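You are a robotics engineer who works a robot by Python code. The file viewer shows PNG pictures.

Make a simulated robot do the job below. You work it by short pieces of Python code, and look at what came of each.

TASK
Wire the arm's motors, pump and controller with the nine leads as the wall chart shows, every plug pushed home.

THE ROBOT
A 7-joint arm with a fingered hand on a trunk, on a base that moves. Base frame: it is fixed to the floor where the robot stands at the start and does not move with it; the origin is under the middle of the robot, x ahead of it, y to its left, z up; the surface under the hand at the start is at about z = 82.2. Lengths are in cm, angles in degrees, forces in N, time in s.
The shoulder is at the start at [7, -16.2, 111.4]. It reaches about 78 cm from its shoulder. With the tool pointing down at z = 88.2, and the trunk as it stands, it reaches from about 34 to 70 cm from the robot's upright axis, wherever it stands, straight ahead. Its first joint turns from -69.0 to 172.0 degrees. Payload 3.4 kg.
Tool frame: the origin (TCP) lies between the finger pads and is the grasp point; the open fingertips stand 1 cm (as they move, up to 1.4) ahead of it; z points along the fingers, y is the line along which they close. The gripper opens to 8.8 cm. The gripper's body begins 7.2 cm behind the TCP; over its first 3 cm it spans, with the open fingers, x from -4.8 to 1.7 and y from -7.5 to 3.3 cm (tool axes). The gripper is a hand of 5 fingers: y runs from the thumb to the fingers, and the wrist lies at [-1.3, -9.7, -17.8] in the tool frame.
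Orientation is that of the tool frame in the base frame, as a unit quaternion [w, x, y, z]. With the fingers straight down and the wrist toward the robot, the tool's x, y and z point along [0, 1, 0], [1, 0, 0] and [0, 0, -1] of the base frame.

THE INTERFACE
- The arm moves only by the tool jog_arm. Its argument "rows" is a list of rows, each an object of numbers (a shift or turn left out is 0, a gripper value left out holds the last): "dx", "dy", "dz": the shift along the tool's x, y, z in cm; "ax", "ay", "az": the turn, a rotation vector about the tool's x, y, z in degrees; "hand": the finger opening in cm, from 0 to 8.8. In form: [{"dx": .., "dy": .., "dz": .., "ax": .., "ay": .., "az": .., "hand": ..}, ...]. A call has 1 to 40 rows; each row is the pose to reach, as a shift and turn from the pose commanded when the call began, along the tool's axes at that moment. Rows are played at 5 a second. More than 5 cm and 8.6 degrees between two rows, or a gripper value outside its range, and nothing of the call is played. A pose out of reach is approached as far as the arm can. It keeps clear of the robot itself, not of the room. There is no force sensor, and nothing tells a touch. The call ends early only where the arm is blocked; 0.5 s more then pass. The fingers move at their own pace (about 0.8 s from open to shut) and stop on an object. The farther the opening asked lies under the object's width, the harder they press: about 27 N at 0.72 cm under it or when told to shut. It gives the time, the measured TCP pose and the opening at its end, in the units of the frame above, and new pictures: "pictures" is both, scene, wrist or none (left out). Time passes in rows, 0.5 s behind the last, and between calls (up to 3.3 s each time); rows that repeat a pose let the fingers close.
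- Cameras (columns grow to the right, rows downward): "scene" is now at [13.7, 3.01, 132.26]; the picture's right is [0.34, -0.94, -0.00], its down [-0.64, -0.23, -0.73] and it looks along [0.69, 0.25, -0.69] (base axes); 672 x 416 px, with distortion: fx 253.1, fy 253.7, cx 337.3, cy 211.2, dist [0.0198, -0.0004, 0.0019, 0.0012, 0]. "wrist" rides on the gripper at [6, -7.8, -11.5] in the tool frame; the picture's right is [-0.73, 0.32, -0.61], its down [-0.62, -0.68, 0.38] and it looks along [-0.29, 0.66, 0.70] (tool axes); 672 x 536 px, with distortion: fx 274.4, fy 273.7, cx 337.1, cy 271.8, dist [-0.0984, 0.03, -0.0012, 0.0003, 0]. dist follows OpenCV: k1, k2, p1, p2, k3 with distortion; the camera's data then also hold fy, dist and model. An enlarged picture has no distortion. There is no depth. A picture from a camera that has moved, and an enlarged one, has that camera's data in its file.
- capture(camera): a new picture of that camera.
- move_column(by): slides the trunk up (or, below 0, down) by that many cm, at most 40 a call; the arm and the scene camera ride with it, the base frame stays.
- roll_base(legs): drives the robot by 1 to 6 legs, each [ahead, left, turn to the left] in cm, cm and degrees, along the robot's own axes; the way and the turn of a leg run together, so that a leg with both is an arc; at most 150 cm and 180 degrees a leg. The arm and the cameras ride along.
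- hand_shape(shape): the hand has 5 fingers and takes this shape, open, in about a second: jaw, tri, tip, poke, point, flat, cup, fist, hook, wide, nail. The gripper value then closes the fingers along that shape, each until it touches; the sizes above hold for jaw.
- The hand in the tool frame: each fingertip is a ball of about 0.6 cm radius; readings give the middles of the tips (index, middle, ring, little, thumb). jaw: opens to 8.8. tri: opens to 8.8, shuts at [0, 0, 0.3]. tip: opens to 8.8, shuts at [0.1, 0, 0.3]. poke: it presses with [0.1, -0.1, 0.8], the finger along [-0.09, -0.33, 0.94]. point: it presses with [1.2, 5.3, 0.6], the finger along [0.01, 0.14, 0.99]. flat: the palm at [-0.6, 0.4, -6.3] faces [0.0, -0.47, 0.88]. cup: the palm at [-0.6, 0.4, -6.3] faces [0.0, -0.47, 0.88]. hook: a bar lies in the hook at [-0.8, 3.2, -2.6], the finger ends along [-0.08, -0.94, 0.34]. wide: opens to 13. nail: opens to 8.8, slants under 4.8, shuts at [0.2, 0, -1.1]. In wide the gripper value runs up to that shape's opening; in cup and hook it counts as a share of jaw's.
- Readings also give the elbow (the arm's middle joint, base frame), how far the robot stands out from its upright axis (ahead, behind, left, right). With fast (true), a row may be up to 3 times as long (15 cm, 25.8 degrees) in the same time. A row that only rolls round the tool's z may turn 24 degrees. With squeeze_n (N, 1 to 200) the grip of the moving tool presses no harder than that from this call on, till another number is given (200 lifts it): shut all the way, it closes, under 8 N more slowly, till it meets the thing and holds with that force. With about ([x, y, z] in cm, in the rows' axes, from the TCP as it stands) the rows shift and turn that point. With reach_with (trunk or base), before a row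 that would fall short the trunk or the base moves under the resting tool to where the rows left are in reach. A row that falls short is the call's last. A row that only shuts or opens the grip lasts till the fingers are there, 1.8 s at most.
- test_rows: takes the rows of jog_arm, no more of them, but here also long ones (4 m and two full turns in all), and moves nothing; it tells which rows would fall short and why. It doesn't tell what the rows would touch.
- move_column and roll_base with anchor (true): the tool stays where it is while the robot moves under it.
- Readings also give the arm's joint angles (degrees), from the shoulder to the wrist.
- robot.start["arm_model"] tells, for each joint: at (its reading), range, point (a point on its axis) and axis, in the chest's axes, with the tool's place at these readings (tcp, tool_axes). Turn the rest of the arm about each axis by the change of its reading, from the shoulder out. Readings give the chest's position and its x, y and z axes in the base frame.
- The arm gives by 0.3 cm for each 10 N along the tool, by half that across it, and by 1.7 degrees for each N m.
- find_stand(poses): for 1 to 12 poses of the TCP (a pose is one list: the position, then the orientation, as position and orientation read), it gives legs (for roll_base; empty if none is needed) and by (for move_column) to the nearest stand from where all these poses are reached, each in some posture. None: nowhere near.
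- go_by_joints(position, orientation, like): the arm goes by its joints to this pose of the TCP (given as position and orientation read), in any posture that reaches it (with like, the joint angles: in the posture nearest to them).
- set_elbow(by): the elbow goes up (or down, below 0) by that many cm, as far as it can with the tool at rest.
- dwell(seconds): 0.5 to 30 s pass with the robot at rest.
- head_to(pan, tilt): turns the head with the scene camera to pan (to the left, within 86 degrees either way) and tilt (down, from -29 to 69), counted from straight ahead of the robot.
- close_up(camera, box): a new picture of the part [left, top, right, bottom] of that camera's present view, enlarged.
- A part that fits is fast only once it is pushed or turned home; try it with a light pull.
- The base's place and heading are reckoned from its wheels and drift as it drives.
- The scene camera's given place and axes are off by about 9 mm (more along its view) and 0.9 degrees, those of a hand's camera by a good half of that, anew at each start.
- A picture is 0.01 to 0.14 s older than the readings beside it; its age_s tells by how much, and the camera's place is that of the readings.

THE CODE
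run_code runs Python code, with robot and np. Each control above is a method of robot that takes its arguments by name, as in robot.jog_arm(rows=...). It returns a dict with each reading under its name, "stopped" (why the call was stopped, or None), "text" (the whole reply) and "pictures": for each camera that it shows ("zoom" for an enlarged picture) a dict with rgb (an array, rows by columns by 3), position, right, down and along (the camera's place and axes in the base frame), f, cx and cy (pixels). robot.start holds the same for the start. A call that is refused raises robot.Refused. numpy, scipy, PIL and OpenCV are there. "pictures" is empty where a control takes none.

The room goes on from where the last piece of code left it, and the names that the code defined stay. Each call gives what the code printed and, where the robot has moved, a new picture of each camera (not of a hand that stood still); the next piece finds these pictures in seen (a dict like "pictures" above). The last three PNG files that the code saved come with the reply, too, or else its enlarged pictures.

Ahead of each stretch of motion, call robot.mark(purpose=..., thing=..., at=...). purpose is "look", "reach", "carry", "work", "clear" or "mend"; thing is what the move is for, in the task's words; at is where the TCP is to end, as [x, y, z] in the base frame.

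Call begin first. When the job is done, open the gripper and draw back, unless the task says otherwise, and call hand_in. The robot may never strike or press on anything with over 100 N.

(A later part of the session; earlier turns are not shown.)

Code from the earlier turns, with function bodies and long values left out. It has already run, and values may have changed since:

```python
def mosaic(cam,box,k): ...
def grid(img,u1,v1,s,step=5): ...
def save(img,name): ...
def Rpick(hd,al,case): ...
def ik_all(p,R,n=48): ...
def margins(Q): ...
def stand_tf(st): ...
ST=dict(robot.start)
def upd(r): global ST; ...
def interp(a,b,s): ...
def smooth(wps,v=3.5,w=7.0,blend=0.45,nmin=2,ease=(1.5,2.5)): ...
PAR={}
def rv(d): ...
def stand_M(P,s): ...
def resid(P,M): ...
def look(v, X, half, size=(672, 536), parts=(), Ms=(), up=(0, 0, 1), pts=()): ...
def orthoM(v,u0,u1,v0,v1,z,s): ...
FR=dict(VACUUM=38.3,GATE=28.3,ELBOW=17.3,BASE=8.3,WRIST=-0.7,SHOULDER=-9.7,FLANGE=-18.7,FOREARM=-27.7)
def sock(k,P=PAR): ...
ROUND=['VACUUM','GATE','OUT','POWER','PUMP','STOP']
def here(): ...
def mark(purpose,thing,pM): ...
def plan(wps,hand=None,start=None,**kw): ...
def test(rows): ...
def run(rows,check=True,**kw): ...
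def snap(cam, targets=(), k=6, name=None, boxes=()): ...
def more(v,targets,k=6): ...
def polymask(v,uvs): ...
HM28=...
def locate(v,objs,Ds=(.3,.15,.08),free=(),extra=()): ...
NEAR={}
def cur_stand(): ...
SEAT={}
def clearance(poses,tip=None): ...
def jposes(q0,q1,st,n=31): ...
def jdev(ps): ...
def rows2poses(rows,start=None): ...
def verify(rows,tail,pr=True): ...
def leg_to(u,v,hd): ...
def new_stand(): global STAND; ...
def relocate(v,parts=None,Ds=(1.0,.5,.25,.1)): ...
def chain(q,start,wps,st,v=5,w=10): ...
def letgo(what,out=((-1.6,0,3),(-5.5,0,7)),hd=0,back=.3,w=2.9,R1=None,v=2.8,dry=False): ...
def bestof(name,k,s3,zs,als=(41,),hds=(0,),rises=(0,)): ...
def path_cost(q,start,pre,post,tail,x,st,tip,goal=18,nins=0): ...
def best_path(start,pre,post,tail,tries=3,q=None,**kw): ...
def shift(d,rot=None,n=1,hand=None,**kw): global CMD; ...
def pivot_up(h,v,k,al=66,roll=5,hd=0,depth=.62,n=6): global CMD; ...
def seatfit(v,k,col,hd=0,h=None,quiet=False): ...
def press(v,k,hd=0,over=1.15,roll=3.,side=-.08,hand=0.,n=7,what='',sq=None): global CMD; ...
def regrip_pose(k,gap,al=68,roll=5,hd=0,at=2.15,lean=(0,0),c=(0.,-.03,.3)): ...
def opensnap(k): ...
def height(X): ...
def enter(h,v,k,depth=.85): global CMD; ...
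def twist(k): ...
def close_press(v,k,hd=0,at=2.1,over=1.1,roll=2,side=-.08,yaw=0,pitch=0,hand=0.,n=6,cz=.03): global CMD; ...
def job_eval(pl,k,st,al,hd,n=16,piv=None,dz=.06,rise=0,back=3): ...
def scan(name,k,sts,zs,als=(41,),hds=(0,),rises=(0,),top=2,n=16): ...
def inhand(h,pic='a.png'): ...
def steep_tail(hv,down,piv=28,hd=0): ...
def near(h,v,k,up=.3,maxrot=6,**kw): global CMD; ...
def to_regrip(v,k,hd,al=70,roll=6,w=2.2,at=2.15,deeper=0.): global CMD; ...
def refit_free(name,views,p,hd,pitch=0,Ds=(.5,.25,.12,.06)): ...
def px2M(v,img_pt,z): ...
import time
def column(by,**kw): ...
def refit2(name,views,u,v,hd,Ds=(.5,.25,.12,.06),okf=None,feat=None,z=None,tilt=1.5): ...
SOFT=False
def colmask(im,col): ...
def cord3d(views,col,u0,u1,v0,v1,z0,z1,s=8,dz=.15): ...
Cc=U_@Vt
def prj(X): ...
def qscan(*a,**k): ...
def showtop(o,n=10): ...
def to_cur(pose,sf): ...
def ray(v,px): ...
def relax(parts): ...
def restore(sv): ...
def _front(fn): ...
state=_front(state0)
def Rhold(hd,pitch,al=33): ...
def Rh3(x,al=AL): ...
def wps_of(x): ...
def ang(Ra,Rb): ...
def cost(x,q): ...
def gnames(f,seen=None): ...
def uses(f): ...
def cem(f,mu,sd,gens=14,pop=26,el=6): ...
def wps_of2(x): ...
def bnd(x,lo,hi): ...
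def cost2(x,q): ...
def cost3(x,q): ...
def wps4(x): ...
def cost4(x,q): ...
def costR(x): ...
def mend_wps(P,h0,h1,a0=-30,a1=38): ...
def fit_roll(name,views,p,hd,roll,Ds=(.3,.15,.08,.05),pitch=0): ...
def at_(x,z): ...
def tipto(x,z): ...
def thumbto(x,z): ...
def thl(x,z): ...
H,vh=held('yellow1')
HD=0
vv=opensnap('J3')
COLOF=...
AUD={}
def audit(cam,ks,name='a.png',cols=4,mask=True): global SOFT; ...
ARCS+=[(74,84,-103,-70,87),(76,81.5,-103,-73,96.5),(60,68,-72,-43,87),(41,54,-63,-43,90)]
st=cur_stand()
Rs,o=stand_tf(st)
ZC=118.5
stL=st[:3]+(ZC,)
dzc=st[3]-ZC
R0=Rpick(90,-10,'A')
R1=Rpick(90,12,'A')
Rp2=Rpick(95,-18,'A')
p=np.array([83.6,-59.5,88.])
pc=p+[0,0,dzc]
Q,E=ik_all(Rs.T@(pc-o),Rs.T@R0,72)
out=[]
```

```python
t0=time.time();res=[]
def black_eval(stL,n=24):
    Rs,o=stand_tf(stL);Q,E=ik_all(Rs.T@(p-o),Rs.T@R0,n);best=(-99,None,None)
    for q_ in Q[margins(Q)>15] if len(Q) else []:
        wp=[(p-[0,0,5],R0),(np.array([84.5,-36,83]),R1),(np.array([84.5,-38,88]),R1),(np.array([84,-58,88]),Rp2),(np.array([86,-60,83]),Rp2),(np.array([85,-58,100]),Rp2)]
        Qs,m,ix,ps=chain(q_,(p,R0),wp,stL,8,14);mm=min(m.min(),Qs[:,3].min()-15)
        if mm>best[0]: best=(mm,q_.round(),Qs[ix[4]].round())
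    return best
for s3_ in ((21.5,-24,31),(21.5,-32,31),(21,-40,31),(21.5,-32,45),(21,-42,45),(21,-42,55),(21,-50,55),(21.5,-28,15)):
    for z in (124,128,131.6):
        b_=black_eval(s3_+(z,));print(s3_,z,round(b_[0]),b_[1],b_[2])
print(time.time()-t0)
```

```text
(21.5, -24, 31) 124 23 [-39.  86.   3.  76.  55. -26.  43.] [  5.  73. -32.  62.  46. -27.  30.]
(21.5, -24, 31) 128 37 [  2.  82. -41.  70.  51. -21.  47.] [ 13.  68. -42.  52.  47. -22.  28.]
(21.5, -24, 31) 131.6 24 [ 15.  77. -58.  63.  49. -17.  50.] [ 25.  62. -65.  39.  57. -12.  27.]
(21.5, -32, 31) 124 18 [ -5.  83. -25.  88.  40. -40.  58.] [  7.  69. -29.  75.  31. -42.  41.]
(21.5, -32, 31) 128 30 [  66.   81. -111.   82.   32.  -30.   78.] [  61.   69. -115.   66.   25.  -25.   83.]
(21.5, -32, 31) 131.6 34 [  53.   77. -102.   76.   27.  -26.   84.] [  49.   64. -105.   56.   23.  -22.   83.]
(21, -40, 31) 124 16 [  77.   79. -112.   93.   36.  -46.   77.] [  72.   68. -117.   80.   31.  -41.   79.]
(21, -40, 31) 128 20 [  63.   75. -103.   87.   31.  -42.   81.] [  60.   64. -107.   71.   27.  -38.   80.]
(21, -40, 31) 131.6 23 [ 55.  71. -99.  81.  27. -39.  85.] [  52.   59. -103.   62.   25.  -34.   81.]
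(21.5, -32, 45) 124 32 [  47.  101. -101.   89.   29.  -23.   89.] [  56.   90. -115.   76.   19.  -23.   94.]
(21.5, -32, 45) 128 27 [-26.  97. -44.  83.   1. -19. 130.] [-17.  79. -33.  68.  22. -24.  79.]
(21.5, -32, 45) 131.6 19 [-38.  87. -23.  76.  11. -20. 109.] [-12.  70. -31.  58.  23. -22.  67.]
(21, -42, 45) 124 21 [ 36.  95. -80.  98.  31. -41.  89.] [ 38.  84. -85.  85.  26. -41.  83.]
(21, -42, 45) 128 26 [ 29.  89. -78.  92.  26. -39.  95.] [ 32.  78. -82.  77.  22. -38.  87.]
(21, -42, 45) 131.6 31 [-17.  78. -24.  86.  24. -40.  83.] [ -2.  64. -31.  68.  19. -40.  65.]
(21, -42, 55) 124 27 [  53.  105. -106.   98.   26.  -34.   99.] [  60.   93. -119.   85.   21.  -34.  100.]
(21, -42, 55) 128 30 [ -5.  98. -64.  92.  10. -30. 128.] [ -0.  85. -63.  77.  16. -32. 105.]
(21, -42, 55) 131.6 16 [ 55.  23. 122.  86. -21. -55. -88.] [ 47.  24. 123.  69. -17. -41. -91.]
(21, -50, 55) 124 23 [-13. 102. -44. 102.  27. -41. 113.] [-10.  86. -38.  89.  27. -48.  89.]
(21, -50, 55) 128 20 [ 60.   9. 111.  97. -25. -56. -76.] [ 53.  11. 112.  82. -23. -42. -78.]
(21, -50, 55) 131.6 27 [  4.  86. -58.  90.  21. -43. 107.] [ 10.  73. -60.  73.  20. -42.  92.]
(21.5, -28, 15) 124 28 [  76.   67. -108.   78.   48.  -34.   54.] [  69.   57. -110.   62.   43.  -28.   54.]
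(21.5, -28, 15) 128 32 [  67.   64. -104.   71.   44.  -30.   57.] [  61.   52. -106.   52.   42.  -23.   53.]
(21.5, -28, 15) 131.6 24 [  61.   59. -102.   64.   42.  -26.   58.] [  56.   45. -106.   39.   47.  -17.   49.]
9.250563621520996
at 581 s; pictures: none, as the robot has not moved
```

```python
S7=(21.5,-32,31.2,cur_stand()[3])
wp=[(p,R0),(p-[0,0,5],R0),(np.array([84,-48,83]),interp((p,R0),(p,R1),.5)[1]),(np.array([84.5,-36,83]),R1),(np.array([84.5,-38,88]),R1),(np.array([84.3,-48,88]),interp((p,R1),(p,Rp2),.5)[1]),(np.array([84,-58,88]),Rp2),(np.array([86,-60,83]),Rp2),(np.array([85,-58,100]),Rp2)]
wc=[to_cur(a,S7) for a in wp];print(wc[0][0])
t,R=here();t0=time.time()
b=best_path((t,R),[(t+[-1.5,-3,4],R)],[(wc[0][0]+[-.5,3,7],wc[0][1]),wc[0]],wc[1:],nins=2,tries=3,goal=22)
rows=plan(b[4],v=3.4,w=7.3);ok=verify(rows,wc[1:]);print(len(rows),clearance(rows2poses(rows)).round(1),time.time()-t0)
```

```text
[ 85.338 -39.707  88.   ]
9.6 23 3.9 [ 45.  77. -92.  76.  28. -27.  80.] [[84.0, -3.0, 103.0], [83.0, -11.0, 105.0], [84.0, -25.0, 102.0], [85.0, -37.0, 95.0], [85.0, -40.0, 88.0]]
10.5 23 4.1 [  52.   77. -101.   76.   27.  -27.   84.] [[84.0, -3.0, 103.0], [83.0, -19.0, 107.0], [85.0, -29.0, 100.0], [85.0, -37.0, 95.0], [85.0, -40.0, 88.0]]
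10.6 22 4.1 [ 50.  77. -99.  76.  27. -27.  83.] [[84.0, -3.0, 103.0], [85.0, -16.0, 107.0], [84.0, -25.0, 104.0], [85.0, -37.0, 95.0], [85.0, -40.0, 88.0]]
   [ 70.  55. -90.  83.  90. -25. -41.]
   [ 71.  67. -88. 101.  61. -29.  -3.]
   [ 63.  74. -81. 111.  38. -40.  31.]
   [ 59.  83. -82. 109.  38. -40.  43.]
   [ 54.  86. -84. 102.  36. -39.  58.]
   [ 49.  83. -87.  88.  33. -37.  73.]
   [ 43.  77. -89.  76.  28. -28.  79.]
   [ 46.  75. -91.  78.  23. -35.  76.]
end [ 43.  77. -89.  76.  28. -28.  79.] margin 33.0 max step 9.0
every row is in reach
19 [ 3.3  3.2  3.8  4.1  4.5  4.7  4.7  4.2  3.5  3.8  8.2 10.1  8.7 11.9 10.4  8.   5.7  3.9  3.3] 81.80264258384705
at 581 s; pictures: scene, wrist
```

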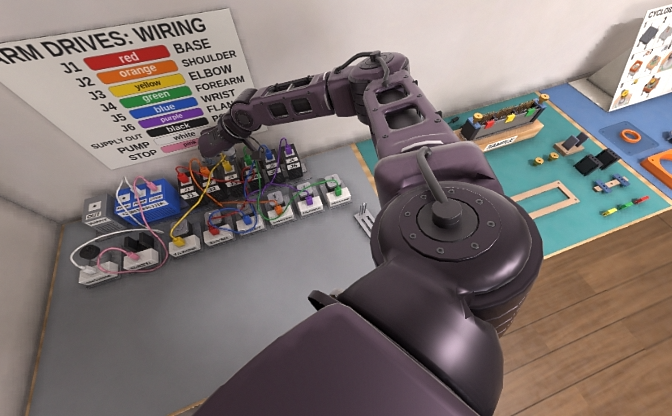

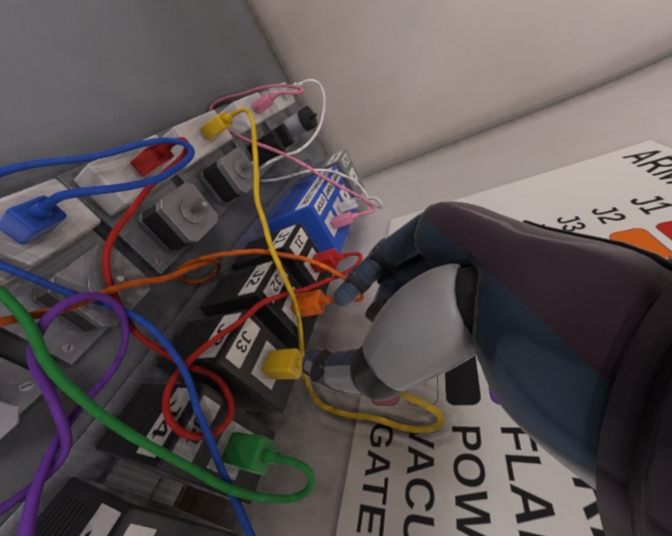

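```python
rows[8]['hand']=1.0
mark('reach','black lead',p);run(rows);CMD=wc[0]
audit('scene',['FOREARM','FLANGE','SHOULDER','J5','J6','J4','J3','J2'])
```

```text
t 584.7 M [ 85.302 -39.871  88.27 ] w 0.88 q [48.7, 78.2, -95.5, 76.9, 29.5, -27.8, 79.4] chest z 131.27 tips [0.15, 1.0, 0.38] [-0.03, -1.12, 0.31]
s253_ n 43 med 0.18 in 0.93 vn [-0.015  0.017  0.02   0.064  0.013  0.032]
== FOREARM gap 0.086 centred 0.100 off [0.02 0.03] lean [-0.9 -2.4] dist 77 elev 56 n 87
s254_ n 45 med 0.19 in 0.96 vn [-0.002  0.016 -0.     0.058  0.013  0.042]
== FLANGE gap 0.027 centred 0.047 off [ 0.01 -0.04] lean [-0.2 -1.3] dist 76 elev 58 n 90
s255_ n 44 med 0.09 in 0.98 vn [-0.003  0.012  0.003  0.048  0.008  0.026]
== SHOULDER gap 0.085 centred 0.092 off [0.   0.04] lean [ 0.7 -0.1] dist 75 elev 58 n 86
s256_ n 80 med 0.08 in 0.96 vn [-0.008  0.009  0.003  0.036  0.01   0.03 ]
== J5 gap 0.021 centred 0.032 off [ 0.01 -0.01] lean [1.1 1.7] dist 81 elev 47 n 93
s257_ n 84 med 0.08 in 1.00 vn [-0.003  0.011  0.     0.041  0.004  0.031]
== J6 gap 0.031 centred 0.040 off [ 0.01 -0.02] lean [ 1.2 -2.1] dist 81 elev 46 n 94
s258_ n 49 med 0.12 in 0.88 vn [-0.002  0.01   0.002  0.039  0.001  0.023]
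== J4 gap 0.065 centred 0.075 off [0.01 0.02] lean [1.2 1.1] dist 81 elev 46 n 94
s259_ n 77 med 0.06 in 0.99 vn [-0.005  0.009  0.001  0.031  0.01   0.038]
== J3 gap 0.029 centred 0.035 off [0.   0.01] lean [0.9 0.2] dist 82 elev 46 n 92
s260_ n 59 med 0.07 in 1.00 vn [-0.001  0.008  0.002  0.036 -0.001  0.027]
== J2 gap 0.008 centred 0.008 off [-0.    0.01] lean [-2.2 -1.8] dist 83 elev 45 n 74
at 585 s; pictures: scene, wrist, a.png
```

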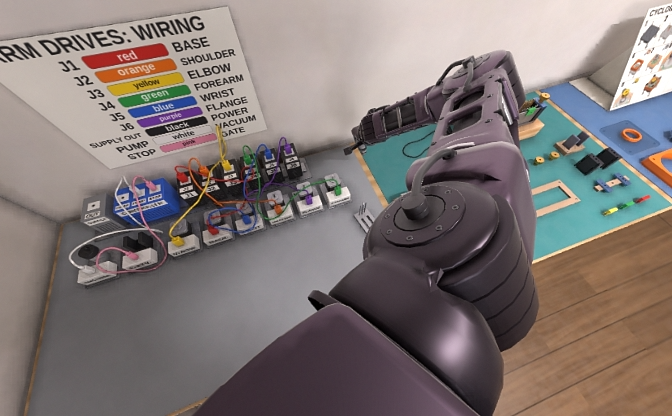

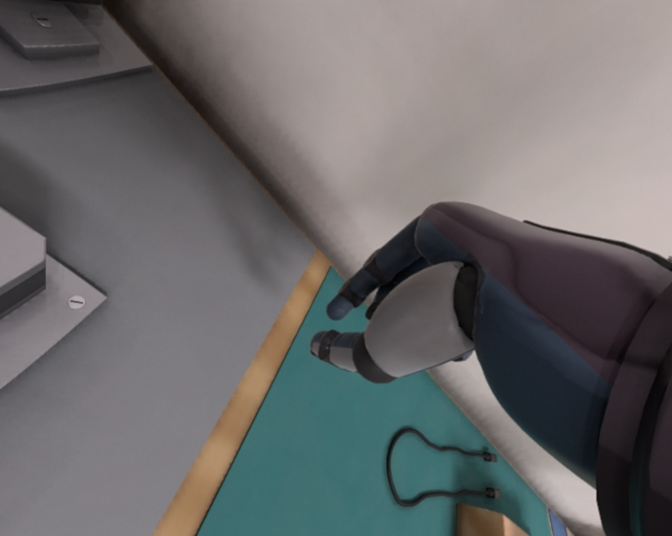

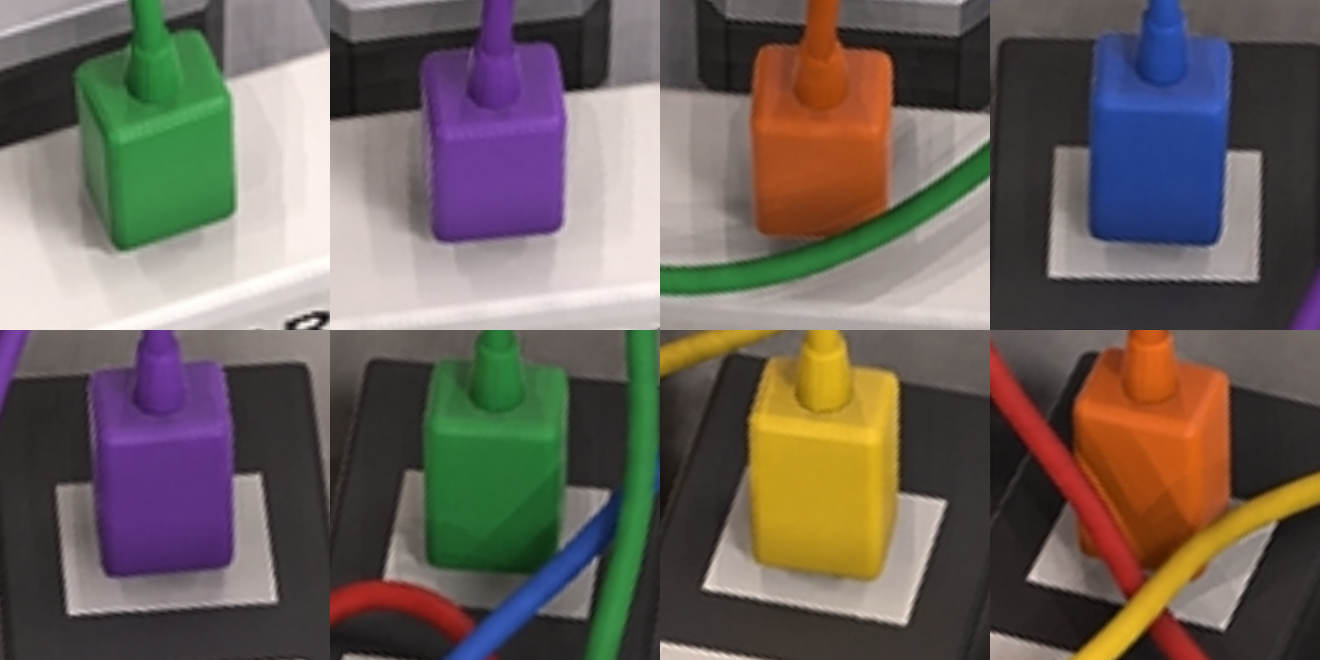

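```python
S7=(21.5,-32,31.2,cur_stand()[3]);q=np.array(ST['joint angles'])
for h_,al in ((122,35),(115,35),(130,25),(120,25)):
    R1=Rpick(h_,al,'A');wp=[(p-[0,0,5],R0),(np.array([85,-36,83]),R1),(np.array([85,-38,88]),R1),(np.array([84,-58,88]),Rp2),(np.array([86,-60,83]),Rp2),(np.array([85,-58,100]),Rp2)]
    Qs,m,ix,ps=chain(q,(p,R0),wp,S7,5,9);c=wp[1][0]+R1@np.array([6,-7.8,-11.5]);o_l=[]
    for k in ('FOREARM','FLANGE','SHOULDER'):
        d=Cc@(R1.T@(sock(k)+[0,0,1]-c));o_l.append((337+274*d[0]/d[2]*.92,272+274*d[1]/d[2]*.92))
    print(h_,al,m.min().round(),Qs[ix[1]].round(),Qs[ix[4]].round(),np.round(o_l).tolist())
mark('reach','black lead',p)
r=robot.roll_base(legs=[leg_to(*S7[:3])]);upd(r);print(r['stopped']);new_stand()
vs=snap('scene');vs['pics']+=mosaic('scene',(20,140,300,300),4)
Ms=relocate(vs);print(cur_stand(),here()[0])
```

```text
122 35 -265.0 [  45.   31. -151.   -3.   56.   62.  117.] [  53.   64. -112.   58.   22.  -21.   89.] [[27.0, 273.0], [22.0, 183.0], [19.0, 133.0]]
115 35 -2.0 [  50.   36. -136.   13.   46.   50.  112.] [  59.   63. -122.   58.   19.  -20.   97.] [[-3.0, 304.0], [-28.0, 204.0], [-42.0, 148.0]]
130 25 -85.0 [  43.   28. -149.  -12.   46.   63.  115.] [  23.   32. -150.  -35.   10.   32.  157.] [[37.0, 208.0], [42.0, 109.0], [46.0, 53.0]]
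120 25 3.0 [  61.   42. -140.   35.   45.   35.   97.] [  59.   63. -122.   58.   19.  -20.   97.] [[-16.0, 249.0], [-41.0, 127.0], [-56.0, 55.0]]
None
s261_ n 851 med 0.07 in 0.98 vn [ 0.     0.001  0.003  0.032 -0.005 -0.004]
stand [-0.669  1.314  1.095]
(np.float64(21.14231571597552), np.float64(-32.030781355921654), np.float64(31.305163320608102), np.float64(131.24)) [ 83.168 -59.738  88.22 ]
at 587 s; pictures: scene, wrist, 2004_zoom.png, 2005_zoom.png, 2006_zoom.png
```

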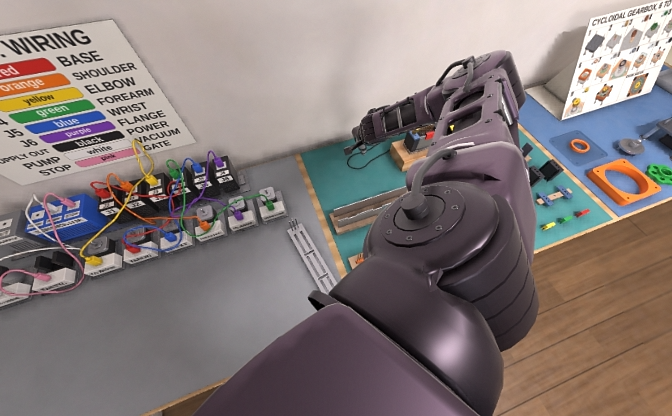

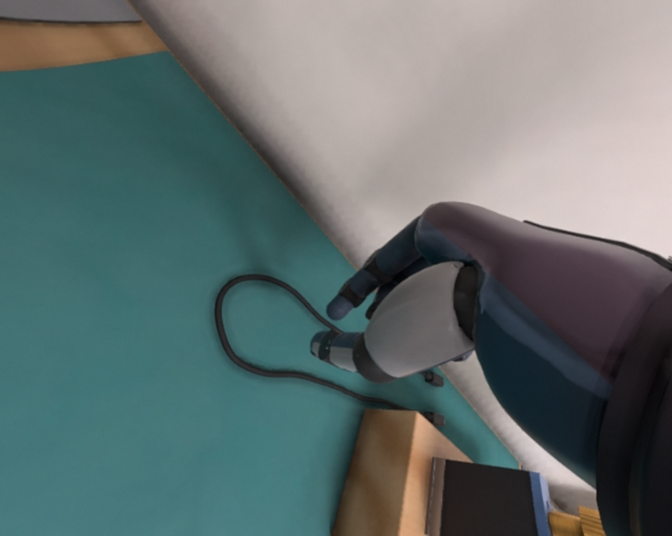

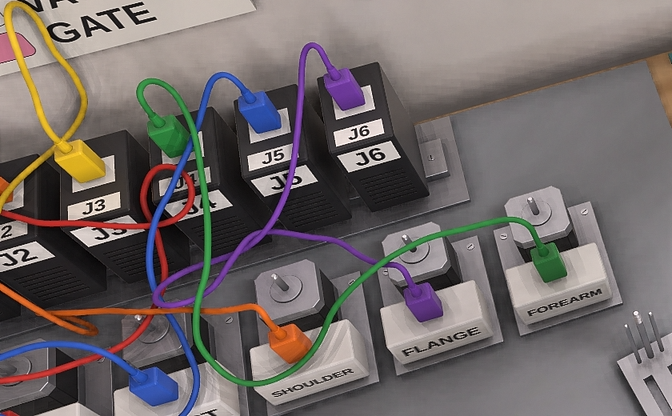

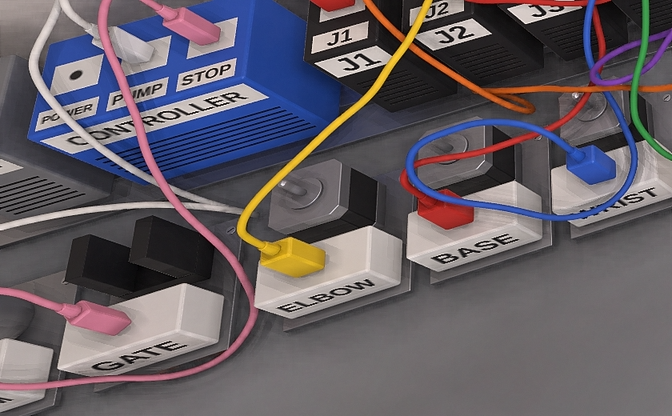

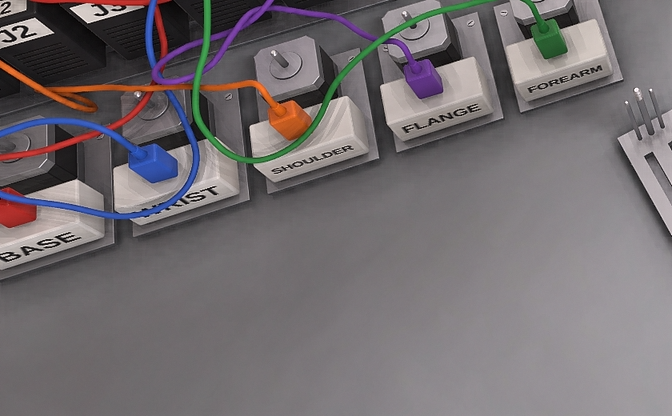

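```python
import inspect, types
fs=[(n,f) for n,f in globals().items() if isinstance(f,types.FunctionType)]
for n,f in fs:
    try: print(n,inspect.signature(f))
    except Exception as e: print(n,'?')
print(here())
```

```text
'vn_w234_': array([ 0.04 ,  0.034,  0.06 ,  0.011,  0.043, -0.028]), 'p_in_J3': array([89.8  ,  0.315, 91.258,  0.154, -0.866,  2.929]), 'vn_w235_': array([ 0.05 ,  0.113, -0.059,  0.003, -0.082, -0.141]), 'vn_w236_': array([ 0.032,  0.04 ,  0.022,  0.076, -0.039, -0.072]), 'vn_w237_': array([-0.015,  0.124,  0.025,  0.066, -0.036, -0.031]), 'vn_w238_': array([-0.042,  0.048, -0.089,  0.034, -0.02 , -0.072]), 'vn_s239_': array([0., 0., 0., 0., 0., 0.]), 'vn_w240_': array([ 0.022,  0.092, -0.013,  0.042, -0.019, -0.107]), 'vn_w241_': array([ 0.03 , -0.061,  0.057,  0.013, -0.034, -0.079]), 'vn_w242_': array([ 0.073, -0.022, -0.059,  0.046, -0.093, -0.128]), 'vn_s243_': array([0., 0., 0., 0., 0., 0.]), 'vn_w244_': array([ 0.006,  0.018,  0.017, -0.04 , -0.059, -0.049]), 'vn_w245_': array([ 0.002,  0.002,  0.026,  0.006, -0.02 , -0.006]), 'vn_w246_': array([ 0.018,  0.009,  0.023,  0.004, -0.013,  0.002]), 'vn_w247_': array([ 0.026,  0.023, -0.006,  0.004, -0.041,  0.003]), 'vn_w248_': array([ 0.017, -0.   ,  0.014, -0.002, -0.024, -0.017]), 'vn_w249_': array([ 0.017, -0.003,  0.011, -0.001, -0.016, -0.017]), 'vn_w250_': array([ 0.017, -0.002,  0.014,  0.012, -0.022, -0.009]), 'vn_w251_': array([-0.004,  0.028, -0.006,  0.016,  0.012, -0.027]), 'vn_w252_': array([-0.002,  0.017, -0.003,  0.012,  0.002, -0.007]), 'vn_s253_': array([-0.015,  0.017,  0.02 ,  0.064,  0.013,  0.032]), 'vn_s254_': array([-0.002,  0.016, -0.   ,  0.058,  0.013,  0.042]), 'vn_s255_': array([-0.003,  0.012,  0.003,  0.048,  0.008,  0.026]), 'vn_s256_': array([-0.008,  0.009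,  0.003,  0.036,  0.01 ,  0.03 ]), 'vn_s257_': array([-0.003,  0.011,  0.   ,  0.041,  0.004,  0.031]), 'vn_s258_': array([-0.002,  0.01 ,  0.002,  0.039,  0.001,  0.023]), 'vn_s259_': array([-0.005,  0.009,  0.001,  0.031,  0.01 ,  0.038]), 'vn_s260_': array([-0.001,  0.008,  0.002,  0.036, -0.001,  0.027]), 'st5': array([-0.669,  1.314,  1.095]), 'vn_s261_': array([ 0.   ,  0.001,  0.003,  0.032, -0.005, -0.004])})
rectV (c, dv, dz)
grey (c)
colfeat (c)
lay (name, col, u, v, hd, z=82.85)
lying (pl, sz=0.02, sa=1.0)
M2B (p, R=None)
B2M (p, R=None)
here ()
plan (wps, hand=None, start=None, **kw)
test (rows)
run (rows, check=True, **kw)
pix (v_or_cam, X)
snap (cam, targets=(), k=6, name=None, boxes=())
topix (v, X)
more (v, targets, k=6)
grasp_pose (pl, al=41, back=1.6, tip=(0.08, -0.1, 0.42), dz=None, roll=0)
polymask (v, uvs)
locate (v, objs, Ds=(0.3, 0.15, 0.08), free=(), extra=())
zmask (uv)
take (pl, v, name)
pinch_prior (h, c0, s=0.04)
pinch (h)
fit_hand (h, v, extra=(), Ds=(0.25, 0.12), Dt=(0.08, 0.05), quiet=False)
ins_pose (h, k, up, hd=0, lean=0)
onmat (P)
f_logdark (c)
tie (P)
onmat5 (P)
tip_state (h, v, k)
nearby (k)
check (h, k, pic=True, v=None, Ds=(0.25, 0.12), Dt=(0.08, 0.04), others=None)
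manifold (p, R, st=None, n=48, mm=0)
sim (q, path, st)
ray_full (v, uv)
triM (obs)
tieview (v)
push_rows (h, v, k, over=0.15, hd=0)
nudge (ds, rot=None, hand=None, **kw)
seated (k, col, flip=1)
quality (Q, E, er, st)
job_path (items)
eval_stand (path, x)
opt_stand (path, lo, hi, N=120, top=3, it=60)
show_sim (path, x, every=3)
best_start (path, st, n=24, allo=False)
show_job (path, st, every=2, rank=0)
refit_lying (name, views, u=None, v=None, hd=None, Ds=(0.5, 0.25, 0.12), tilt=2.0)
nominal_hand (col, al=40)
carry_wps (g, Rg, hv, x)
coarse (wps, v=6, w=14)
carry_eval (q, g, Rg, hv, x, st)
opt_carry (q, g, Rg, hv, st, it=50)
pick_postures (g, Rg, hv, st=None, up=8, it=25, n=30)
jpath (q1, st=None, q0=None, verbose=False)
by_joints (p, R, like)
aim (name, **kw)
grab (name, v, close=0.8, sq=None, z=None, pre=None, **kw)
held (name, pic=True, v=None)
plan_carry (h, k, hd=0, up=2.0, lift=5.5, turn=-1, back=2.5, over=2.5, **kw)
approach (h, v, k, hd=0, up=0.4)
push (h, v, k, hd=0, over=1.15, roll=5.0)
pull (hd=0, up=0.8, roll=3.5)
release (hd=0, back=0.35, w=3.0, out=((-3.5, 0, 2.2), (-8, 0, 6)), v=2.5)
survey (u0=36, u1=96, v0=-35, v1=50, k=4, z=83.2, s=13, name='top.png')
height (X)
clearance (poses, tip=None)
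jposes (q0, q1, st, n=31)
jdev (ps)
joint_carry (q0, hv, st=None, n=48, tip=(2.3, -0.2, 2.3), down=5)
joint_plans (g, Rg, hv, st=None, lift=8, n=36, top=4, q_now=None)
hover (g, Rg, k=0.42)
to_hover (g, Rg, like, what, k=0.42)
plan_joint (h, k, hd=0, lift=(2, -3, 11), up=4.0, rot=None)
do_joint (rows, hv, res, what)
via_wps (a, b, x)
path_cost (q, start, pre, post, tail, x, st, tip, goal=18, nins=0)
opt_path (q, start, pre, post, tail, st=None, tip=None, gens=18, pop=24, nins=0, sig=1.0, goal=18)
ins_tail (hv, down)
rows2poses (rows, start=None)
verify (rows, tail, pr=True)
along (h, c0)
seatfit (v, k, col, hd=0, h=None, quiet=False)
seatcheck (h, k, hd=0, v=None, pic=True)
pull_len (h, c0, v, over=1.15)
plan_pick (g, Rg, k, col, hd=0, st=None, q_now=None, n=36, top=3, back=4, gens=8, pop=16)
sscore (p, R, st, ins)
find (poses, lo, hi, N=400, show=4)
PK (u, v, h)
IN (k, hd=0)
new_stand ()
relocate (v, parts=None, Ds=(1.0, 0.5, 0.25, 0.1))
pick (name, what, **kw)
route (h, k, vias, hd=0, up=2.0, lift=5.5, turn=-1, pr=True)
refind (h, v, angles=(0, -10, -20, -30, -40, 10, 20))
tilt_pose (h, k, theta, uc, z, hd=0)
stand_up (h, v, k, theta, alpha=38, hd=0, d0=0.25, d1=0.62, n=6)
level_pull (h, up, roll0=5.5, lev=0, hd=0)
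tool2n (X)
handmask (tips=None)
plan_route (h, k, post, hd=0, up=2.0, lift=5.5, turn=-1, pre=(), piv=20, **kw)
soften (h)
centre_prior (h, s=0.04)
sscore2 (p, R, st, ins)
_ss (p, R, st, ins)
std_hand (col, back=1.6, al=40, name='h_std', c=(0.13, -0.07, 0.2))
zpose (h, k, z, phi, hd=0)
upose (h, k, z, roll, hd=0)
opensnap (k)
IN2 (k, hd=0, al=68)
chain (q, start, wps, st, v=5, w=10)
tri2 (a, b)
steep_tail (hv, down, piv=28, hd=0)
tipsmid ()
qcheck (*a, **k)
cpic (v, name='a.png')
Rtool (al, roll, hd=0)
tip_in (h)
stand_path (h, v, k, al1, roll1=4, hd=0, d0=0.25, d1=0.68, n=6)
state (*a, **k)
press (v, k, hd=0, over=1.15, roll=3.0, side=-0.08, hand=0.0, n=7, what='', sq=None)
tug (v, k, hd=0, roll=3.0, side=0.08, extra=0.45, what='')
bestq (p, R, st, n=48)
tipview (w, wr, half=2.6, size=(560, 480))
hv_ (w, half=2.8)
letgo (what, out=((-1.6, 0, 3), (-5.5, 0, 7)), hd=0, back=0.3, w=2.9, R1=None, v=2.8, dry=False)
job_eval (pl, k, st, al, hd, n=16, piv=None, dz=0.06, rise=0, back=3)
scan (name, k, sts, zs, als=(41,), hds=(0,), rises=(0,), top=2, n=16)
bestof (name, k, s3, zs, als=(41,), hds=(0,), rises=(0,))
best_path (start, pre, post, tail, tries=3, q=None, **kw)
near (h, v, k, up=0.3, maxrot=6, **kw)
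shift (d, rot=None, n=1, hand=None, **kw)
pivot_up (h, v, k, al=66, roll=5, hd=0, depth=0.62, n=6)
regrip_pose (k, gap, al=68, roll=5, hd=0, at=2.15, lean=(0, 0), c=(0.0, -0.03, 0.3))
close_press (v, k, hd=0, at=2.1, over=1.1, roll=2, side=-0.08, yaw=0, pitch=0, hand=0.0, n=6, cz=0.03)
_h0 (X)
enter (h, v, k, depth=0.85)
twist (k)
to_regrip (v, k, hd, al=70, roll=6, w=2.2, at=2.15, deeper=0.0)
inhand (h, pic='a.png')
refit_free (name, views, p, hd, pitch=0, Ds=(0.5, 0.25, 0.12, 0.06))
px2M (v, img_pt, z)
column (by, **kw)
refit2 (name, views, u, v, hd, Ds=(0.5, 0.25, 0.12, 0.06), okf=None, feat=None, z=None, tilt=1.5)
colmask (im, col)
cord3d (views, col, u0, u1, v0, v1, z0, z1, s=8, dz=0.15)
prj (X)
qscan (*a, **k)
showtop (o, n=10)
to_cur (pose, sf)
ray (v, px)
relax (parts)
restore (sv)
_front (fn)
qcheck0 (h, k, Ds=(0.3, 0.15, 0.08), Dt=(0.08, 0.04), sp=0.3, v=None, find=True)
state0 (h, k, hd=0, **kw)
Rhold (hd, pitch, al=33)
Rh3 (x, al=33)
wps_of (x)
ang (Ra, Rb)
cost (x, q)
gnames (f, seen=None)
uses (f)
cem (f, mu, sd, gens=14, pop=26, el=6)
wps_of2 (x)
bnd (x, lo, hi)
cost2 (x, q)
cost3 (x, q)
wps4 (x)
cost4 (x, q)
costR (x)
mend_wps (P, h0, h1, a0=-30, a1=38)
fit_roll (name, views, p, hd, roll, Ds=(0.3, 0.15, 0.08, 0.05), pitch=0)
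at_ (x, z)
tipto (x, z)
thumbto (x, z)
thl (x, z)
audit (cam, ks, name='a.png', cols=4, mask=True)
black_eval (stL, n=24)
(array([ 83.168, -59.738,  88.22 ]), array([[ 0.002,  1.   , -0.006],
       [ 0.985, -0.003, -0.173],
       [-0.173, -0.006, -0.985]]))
at 587 s; pictures: none, as the robot has not moved
```

```python
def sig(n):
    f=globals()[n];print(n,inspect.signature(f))
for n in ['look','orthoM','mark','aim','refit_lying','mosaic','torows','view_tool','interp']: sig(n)
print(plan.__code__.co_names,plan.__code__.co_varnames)
vw=snap('wrist');print(vw.keys(),[p.keys() for p in vw['pics']])
save(vw['pics'][0]['rgb'],'a.png')
vs=snap('scene');save(vs['pics'][0]['rgb'],'b.png')
```

```text
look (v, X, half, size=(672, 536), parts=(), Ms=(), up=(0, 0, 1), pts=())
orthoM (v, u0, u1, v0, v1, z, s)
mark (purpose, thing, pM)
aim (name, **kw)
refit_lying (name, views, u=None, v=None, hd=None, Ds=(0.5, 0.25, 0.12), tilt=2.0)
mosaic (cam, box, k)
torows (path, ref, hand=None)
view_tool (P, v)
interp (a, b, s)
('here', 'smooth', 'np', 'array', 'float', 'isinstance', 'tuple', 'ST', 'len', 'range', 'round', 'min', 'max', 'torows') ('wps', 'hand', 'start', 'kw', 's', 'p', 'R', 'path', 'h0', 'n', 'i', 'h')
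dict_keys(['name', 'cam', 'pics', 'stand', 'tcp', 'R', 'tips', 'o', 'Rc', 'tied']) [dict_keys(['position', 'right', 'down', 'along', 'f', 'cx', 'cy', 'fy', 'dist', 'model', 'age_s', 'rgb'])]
at 587 s; pictures: a.png, b.png
```

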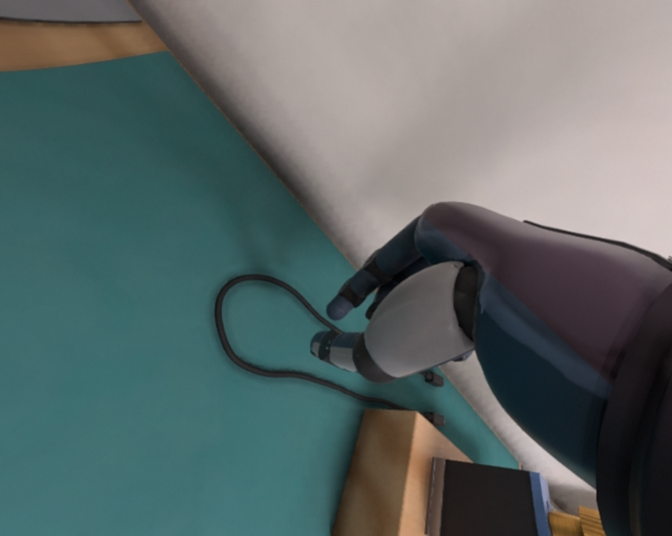

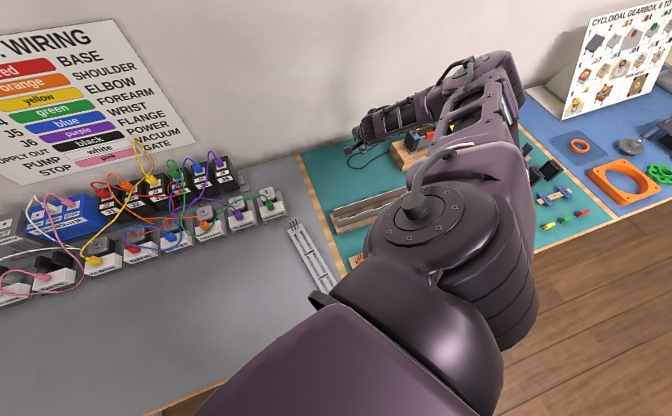

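```python
more(vw,[[83.5,-58,82.4],[90,-82,82.8]],3) if False else None
img=orthoM(vw,70,97,-92,-30,82.45,14);save(grid(img,97,-30,14),'a.png')
print(ST.keys());print(ST['tips'] if 'tips' in ST else None)
print(ARCS)
```

```text
dict_keys(['stopped', 'text', 'clock', 'position', 'orientation', 'gripper_width', 'shape', 'fingertips', 'joint angles', 'elbow', 'trunk travel left (down, up)', 'robot x, y, heading', 'stands out', 'chest position', 'chest axes', 'head pan, tilt', 'pictures'])
None
[(69.5, 84, -5, 10.5, 90.5), (84, 95, -19, 14, 96), (72, 84, -21, -5, 92), (70, 78, 27, 35.5, 92), (70, 75, -10, 16, 89), (88, 95, 23, 30, 94), (65, 67, -35, -31, 90.2), (72, 80, -30, -10, 93), (76, 92, -20, -4, 99), (74, 84, -103, -70, 87), (76, 81.5, -103, -73, 96.5), (60, 68, -72, -43, 87), (41, 54, -63, -43, 90)]
at 587 s; pictures: a.png
```

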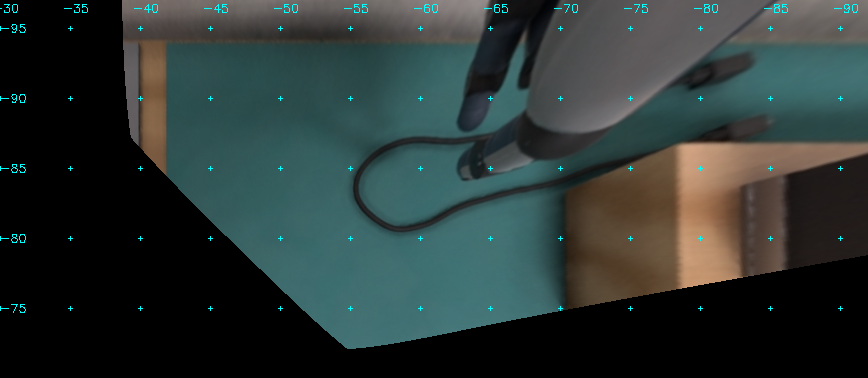

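```python
print(ST['fingertips'],ST['gripper_width'],ST['shape'])
tp=np.array(vw['tips']);print(tp)
def zfor(R,gap=.03):
    b=(R@tp.T).T[:,2]-.6;return 82.21+gap-b.min(),b.round(2)
for al in (-10,0,12):print(al,zfor(Rpick(90,al,'A')))
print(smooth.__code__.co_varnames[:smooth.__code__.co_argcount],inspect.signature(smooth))
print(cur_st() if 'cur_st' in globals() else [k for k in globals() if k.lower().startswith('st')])
```

```text
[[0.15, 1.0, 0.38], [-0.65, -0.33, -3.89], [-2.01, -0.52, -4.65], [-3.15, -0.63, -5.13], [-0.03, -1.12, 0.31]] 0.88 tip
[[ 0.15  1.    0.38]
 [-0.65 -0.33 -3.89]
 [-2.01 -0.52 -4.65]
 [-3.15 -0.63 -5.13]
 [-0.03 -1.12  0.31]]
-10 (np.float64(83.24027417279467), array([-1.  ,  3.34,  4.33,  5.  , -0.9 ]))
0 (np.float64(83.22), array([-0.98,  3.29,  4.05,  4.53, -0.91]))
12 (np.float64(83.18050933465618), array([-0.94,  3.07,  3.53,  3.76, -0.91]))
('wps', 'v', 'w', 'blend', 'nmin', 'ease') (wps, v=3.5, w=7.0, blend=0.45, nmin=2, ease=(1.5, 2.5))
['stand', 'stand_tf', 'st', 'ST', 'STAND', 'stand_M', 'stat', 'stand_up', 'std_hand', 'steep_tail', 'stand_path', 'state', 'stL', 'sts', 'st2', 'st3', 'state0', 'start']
at 587 s; pictures: none, as the robot has not moved
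```

```python
def lev(R):
    best=min(np.arange(-6,6,.1),key=lambda a:abs(((rv(np.array([0,a,0.]))@R)@(tp[0]-tp[4]))[2]));return rv(np.array([0,best,0.]))@R,best
Ra,a=lev(Rpick(90,-10,'A'));Rb,b=lev(Rpick(90,12,'A'));print(a,b,zfor(Ra,.02),zfor(Rb,.02))
pa=np.array([83.7,-58.3,zfor(Ra,.03)[0]]);pb=np.array([84.8,-36,zfor(Rb,.03)[0]])
q=np.array(ST['joint angles'],float);print(q,stand_M())
Q,qq,ix,ps=chain(q,here(),[(pa,Ra),(pb,Rb)],stand_M(),v=3,w=5);print(qq,Q[-1].round())
print(clearance(ps[1:]))
```

```text
-2.7000000000000117 -0.8000000000000185 (np.float64(83.18272336770373), array([-0.95,  3.32,  4.3 ,  4.96, -0.95])) (np.float64(83.15651396283229), array([-0.93,  3.06,  3.52,  3.75, -0.93]))
Traceback (most recent call last):
  File "code483", line 5, in <module>
    q=np.array(ST['joint angles'],float);print(q,stand_M())
                                                 ~~~~~~~^^
TypeError: stand_M() missing 2 required positional arguments: 'P' and 's'
at 587 s; pictures: none, as the robot has not moved
```

```python
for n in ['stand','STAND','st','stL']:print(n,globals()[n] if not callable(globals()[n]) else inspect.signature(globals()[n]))
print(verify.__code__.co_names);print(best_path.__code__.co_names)
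print([n for n,f in fs][:140])
```

```text
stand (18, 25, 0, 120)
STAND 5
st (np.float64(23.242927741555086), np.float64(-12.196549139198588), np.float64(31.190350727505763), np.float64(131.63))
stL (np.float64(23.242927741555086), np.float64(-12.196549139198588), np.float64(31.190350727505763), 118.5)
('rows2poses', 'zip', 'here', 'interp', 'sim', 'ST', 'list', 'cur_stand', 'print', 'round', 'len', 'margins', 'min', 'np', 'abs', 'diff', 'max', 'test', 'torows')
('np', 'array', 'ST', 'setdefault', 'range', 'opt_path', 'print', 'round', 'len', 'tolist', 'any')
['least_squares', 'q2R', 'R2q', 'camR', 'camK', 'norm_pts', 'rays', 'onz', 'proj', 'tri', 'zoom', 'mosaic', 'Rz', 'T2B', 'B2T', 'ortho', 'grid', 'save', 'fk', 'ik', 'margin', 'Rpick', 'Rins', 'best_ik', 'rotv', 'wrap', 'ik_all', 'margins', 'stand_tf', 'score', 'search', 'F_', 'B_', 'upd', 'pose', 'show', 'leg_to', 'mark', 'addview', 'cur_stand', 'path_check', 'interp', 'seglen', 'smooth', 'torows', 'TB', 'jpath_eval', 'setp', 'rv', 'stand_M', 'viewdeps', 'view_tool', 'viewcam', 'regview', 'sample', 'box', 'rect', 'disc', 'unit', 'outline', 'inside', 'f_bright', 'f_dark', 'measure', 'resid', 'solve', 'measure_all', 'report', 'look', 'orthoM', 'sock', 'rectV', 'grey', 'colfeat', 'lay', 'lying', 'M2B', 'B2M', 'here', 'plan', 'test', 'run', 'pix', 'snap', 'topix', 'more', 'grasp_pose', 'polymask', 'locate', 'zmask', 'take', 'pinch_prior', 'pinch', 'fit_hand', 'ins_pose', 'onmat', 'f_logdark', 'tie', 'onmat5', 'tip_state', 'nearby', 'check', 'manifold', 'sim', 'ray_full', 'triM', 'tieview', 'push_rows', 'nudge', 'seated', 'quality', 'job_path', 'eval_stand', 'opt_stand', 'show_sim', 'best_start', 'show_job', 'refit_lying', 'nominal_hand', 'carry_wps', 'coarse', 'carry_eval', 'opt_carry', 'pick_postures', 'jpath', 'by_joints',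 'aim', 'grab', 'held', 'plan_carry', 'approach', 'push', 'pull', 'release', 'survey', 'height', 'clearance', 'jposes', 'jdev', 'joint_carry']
at 587 s; pictures: none, as the robot has not moved
```

```python
print(cur_stand())
Q,qq,ix,ps=chain(q,here(),[(pa,Ra),(pb,Rb)],cur_stand(),v=3,w=5);print(qq,Q[-1].round())
print(clearance(ps[1:]))
rows=plan([(pa+[0,-.3,1.6],Ra),(pa,Ra)],v=2.0,w=5)
print(len(rows),test(rows))
```

```text
(np.float64(21.14231571597552), np.float64(-32.030781355921654), np.float64(31.305163320608102), np.float64(131.24))
[49.97  49.991 49.989 48.183 48.308 48.392 48.451 48.484 48.492 48.475 48.434] [ 46.  54. -87.  69.  22. -27.  99.]
[ 1.022 -1.491 -1.502 -1.51  -1.516 -1.52  -1.521 -1.52  -1.517 -1.512]
5 every row is in reach
at 587 s; pictures: scene, wrist
```

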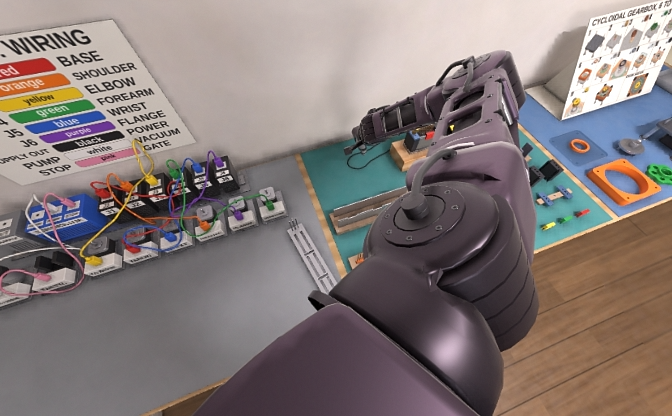

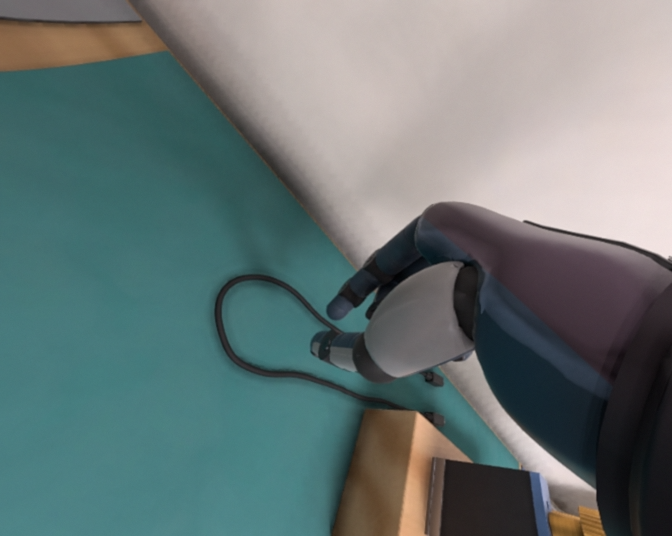

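```python
mark('reach','black lead',pa)
r=run(rows);CMD=(pa,Ra);print(here()[0],pa)
vw=snap('wrist');save(look(vw,here()[0]+[0,1,-.5],6),'a.png')
```

```text
t 588.1 M [ 83.758 -58.193  83.28 ] w 0.89 q [40.1, 69.3, -91.1, 66.9, 15.4, -25.6, 93.5] chest z 131.3 tips [0.15, 1.0, 0.38] [-0.01, -1.17, 0.3]
[ 83.758 -58.193  83.28 ] [ 83.7   -58.3    83.193]
at 588 s; pictures: scene, wrist, a.png
```

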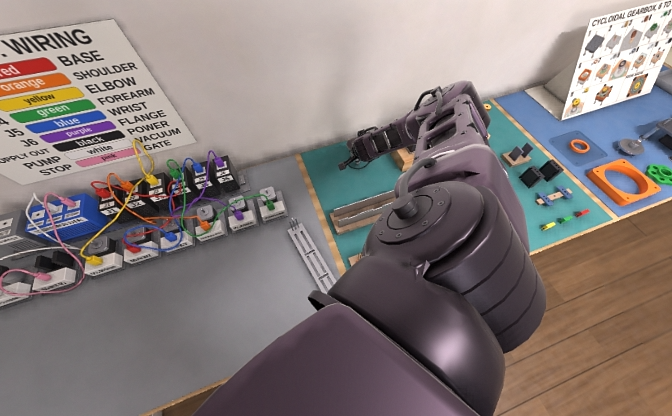

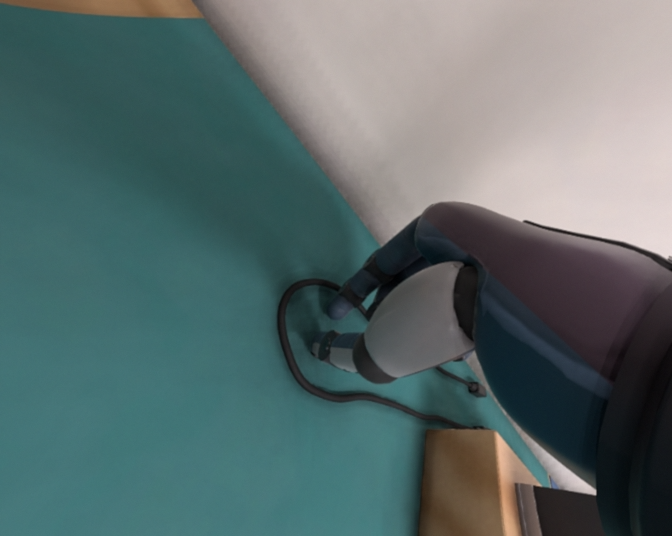

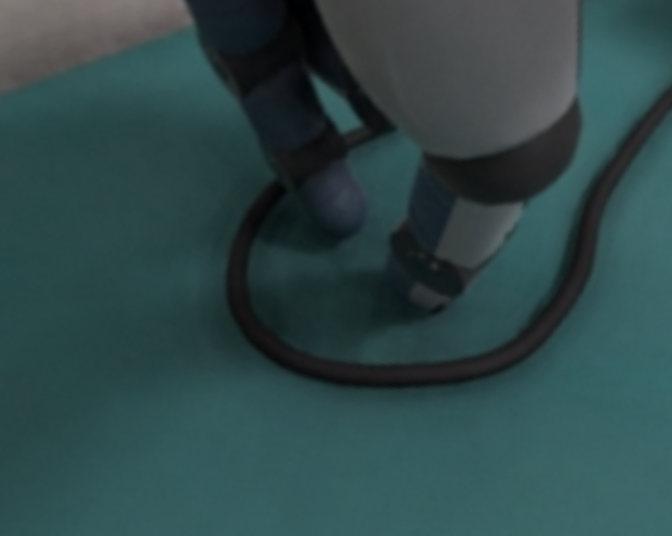

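```python
mark('carry','black lead',pb)
f=.42;mid=interp((pa,Ra),(pb,Rb),f);mid=(mid[0]+[0,0,.02],mid[1])
rows=plan([mid],start=CMD,v=1.8,w=4)
r=run(rows);CMD=mid;print(here()[0],mid[0])
vw=snap('wrist');save(look(vw,here()[0]+[0,1,-.5],6),'a.png')
img=orthoM(vw,70,97,-92,-30,82.45,14);save(grid(img,97,-30,14),'b.png')
```

```text
t 590.3 M [ 84.347 -48.895  83.21 ] w 1.06 q [42.1, 64.7, -87.7, 71.3, 19.3, -28.3, 93.3] chest z 131.3 tips [0.14, 1.04, 0.35] [-0.1, -1.24, 0.25]
[ 84.347 -48.895  83.21 ] [ 84.162 -48.934  83.202]
at 590 s; pictures: scene, wrist, a.png, b.png
```

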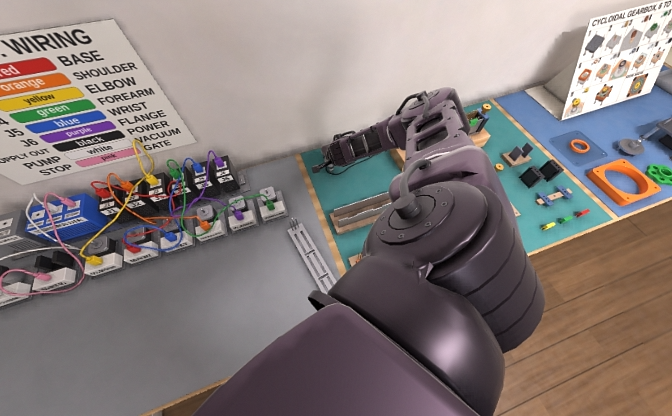

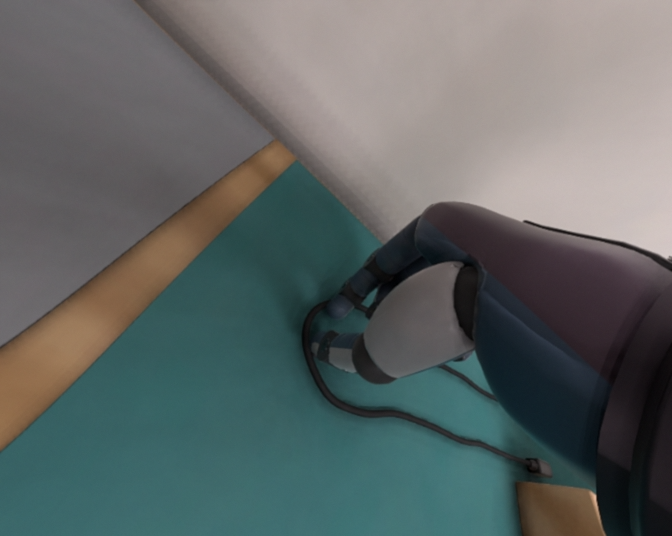

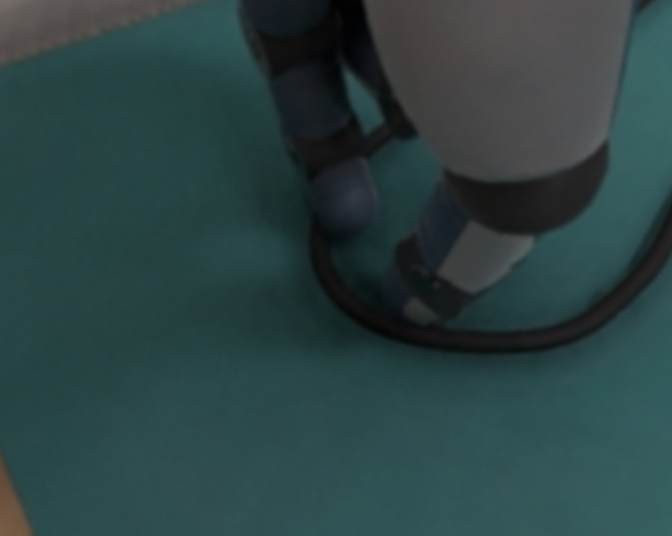

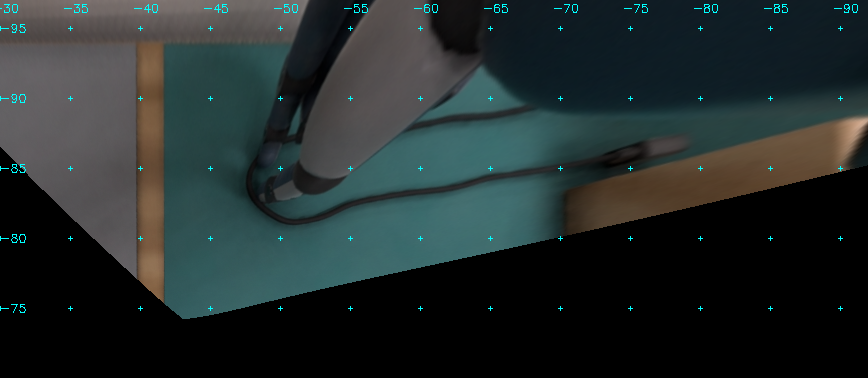

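```python
pb2=pb+[0,0,.06]
rows=plan([(pb2,Rb)],start=CMD,v=2.0,w=4)
r=run(rows);CMD=(pb2,Rb);print(here()[0],pb2)
vw=snap('wrist');save(look(vw,here()[0]+[0,1,-.5],6),'a.png')
img=orthoM(vw,70,97,-92,-30,82.45,14);save(grid(img,97,-30,14),'b.png')
```

```text
STOPPED: stopped in row 9: the arm was blocked; the commanded pose is now the measured one
t 593.5 M [ 84.564 -40.299  83.12 ] w 1.07 q [43.8, 57.6, -84.8, 71.0, 22.2, -30.2, 96.2] chest z 131.37 tips [0.05, 1.07, 0.32] [-0.13, -1.27, 0.35]
[ 84.564 -40.299  83.12 ] [ 84.8   -36.     83.227]
at 594 s; pictures: scene, wrist, a.png, b.png
```

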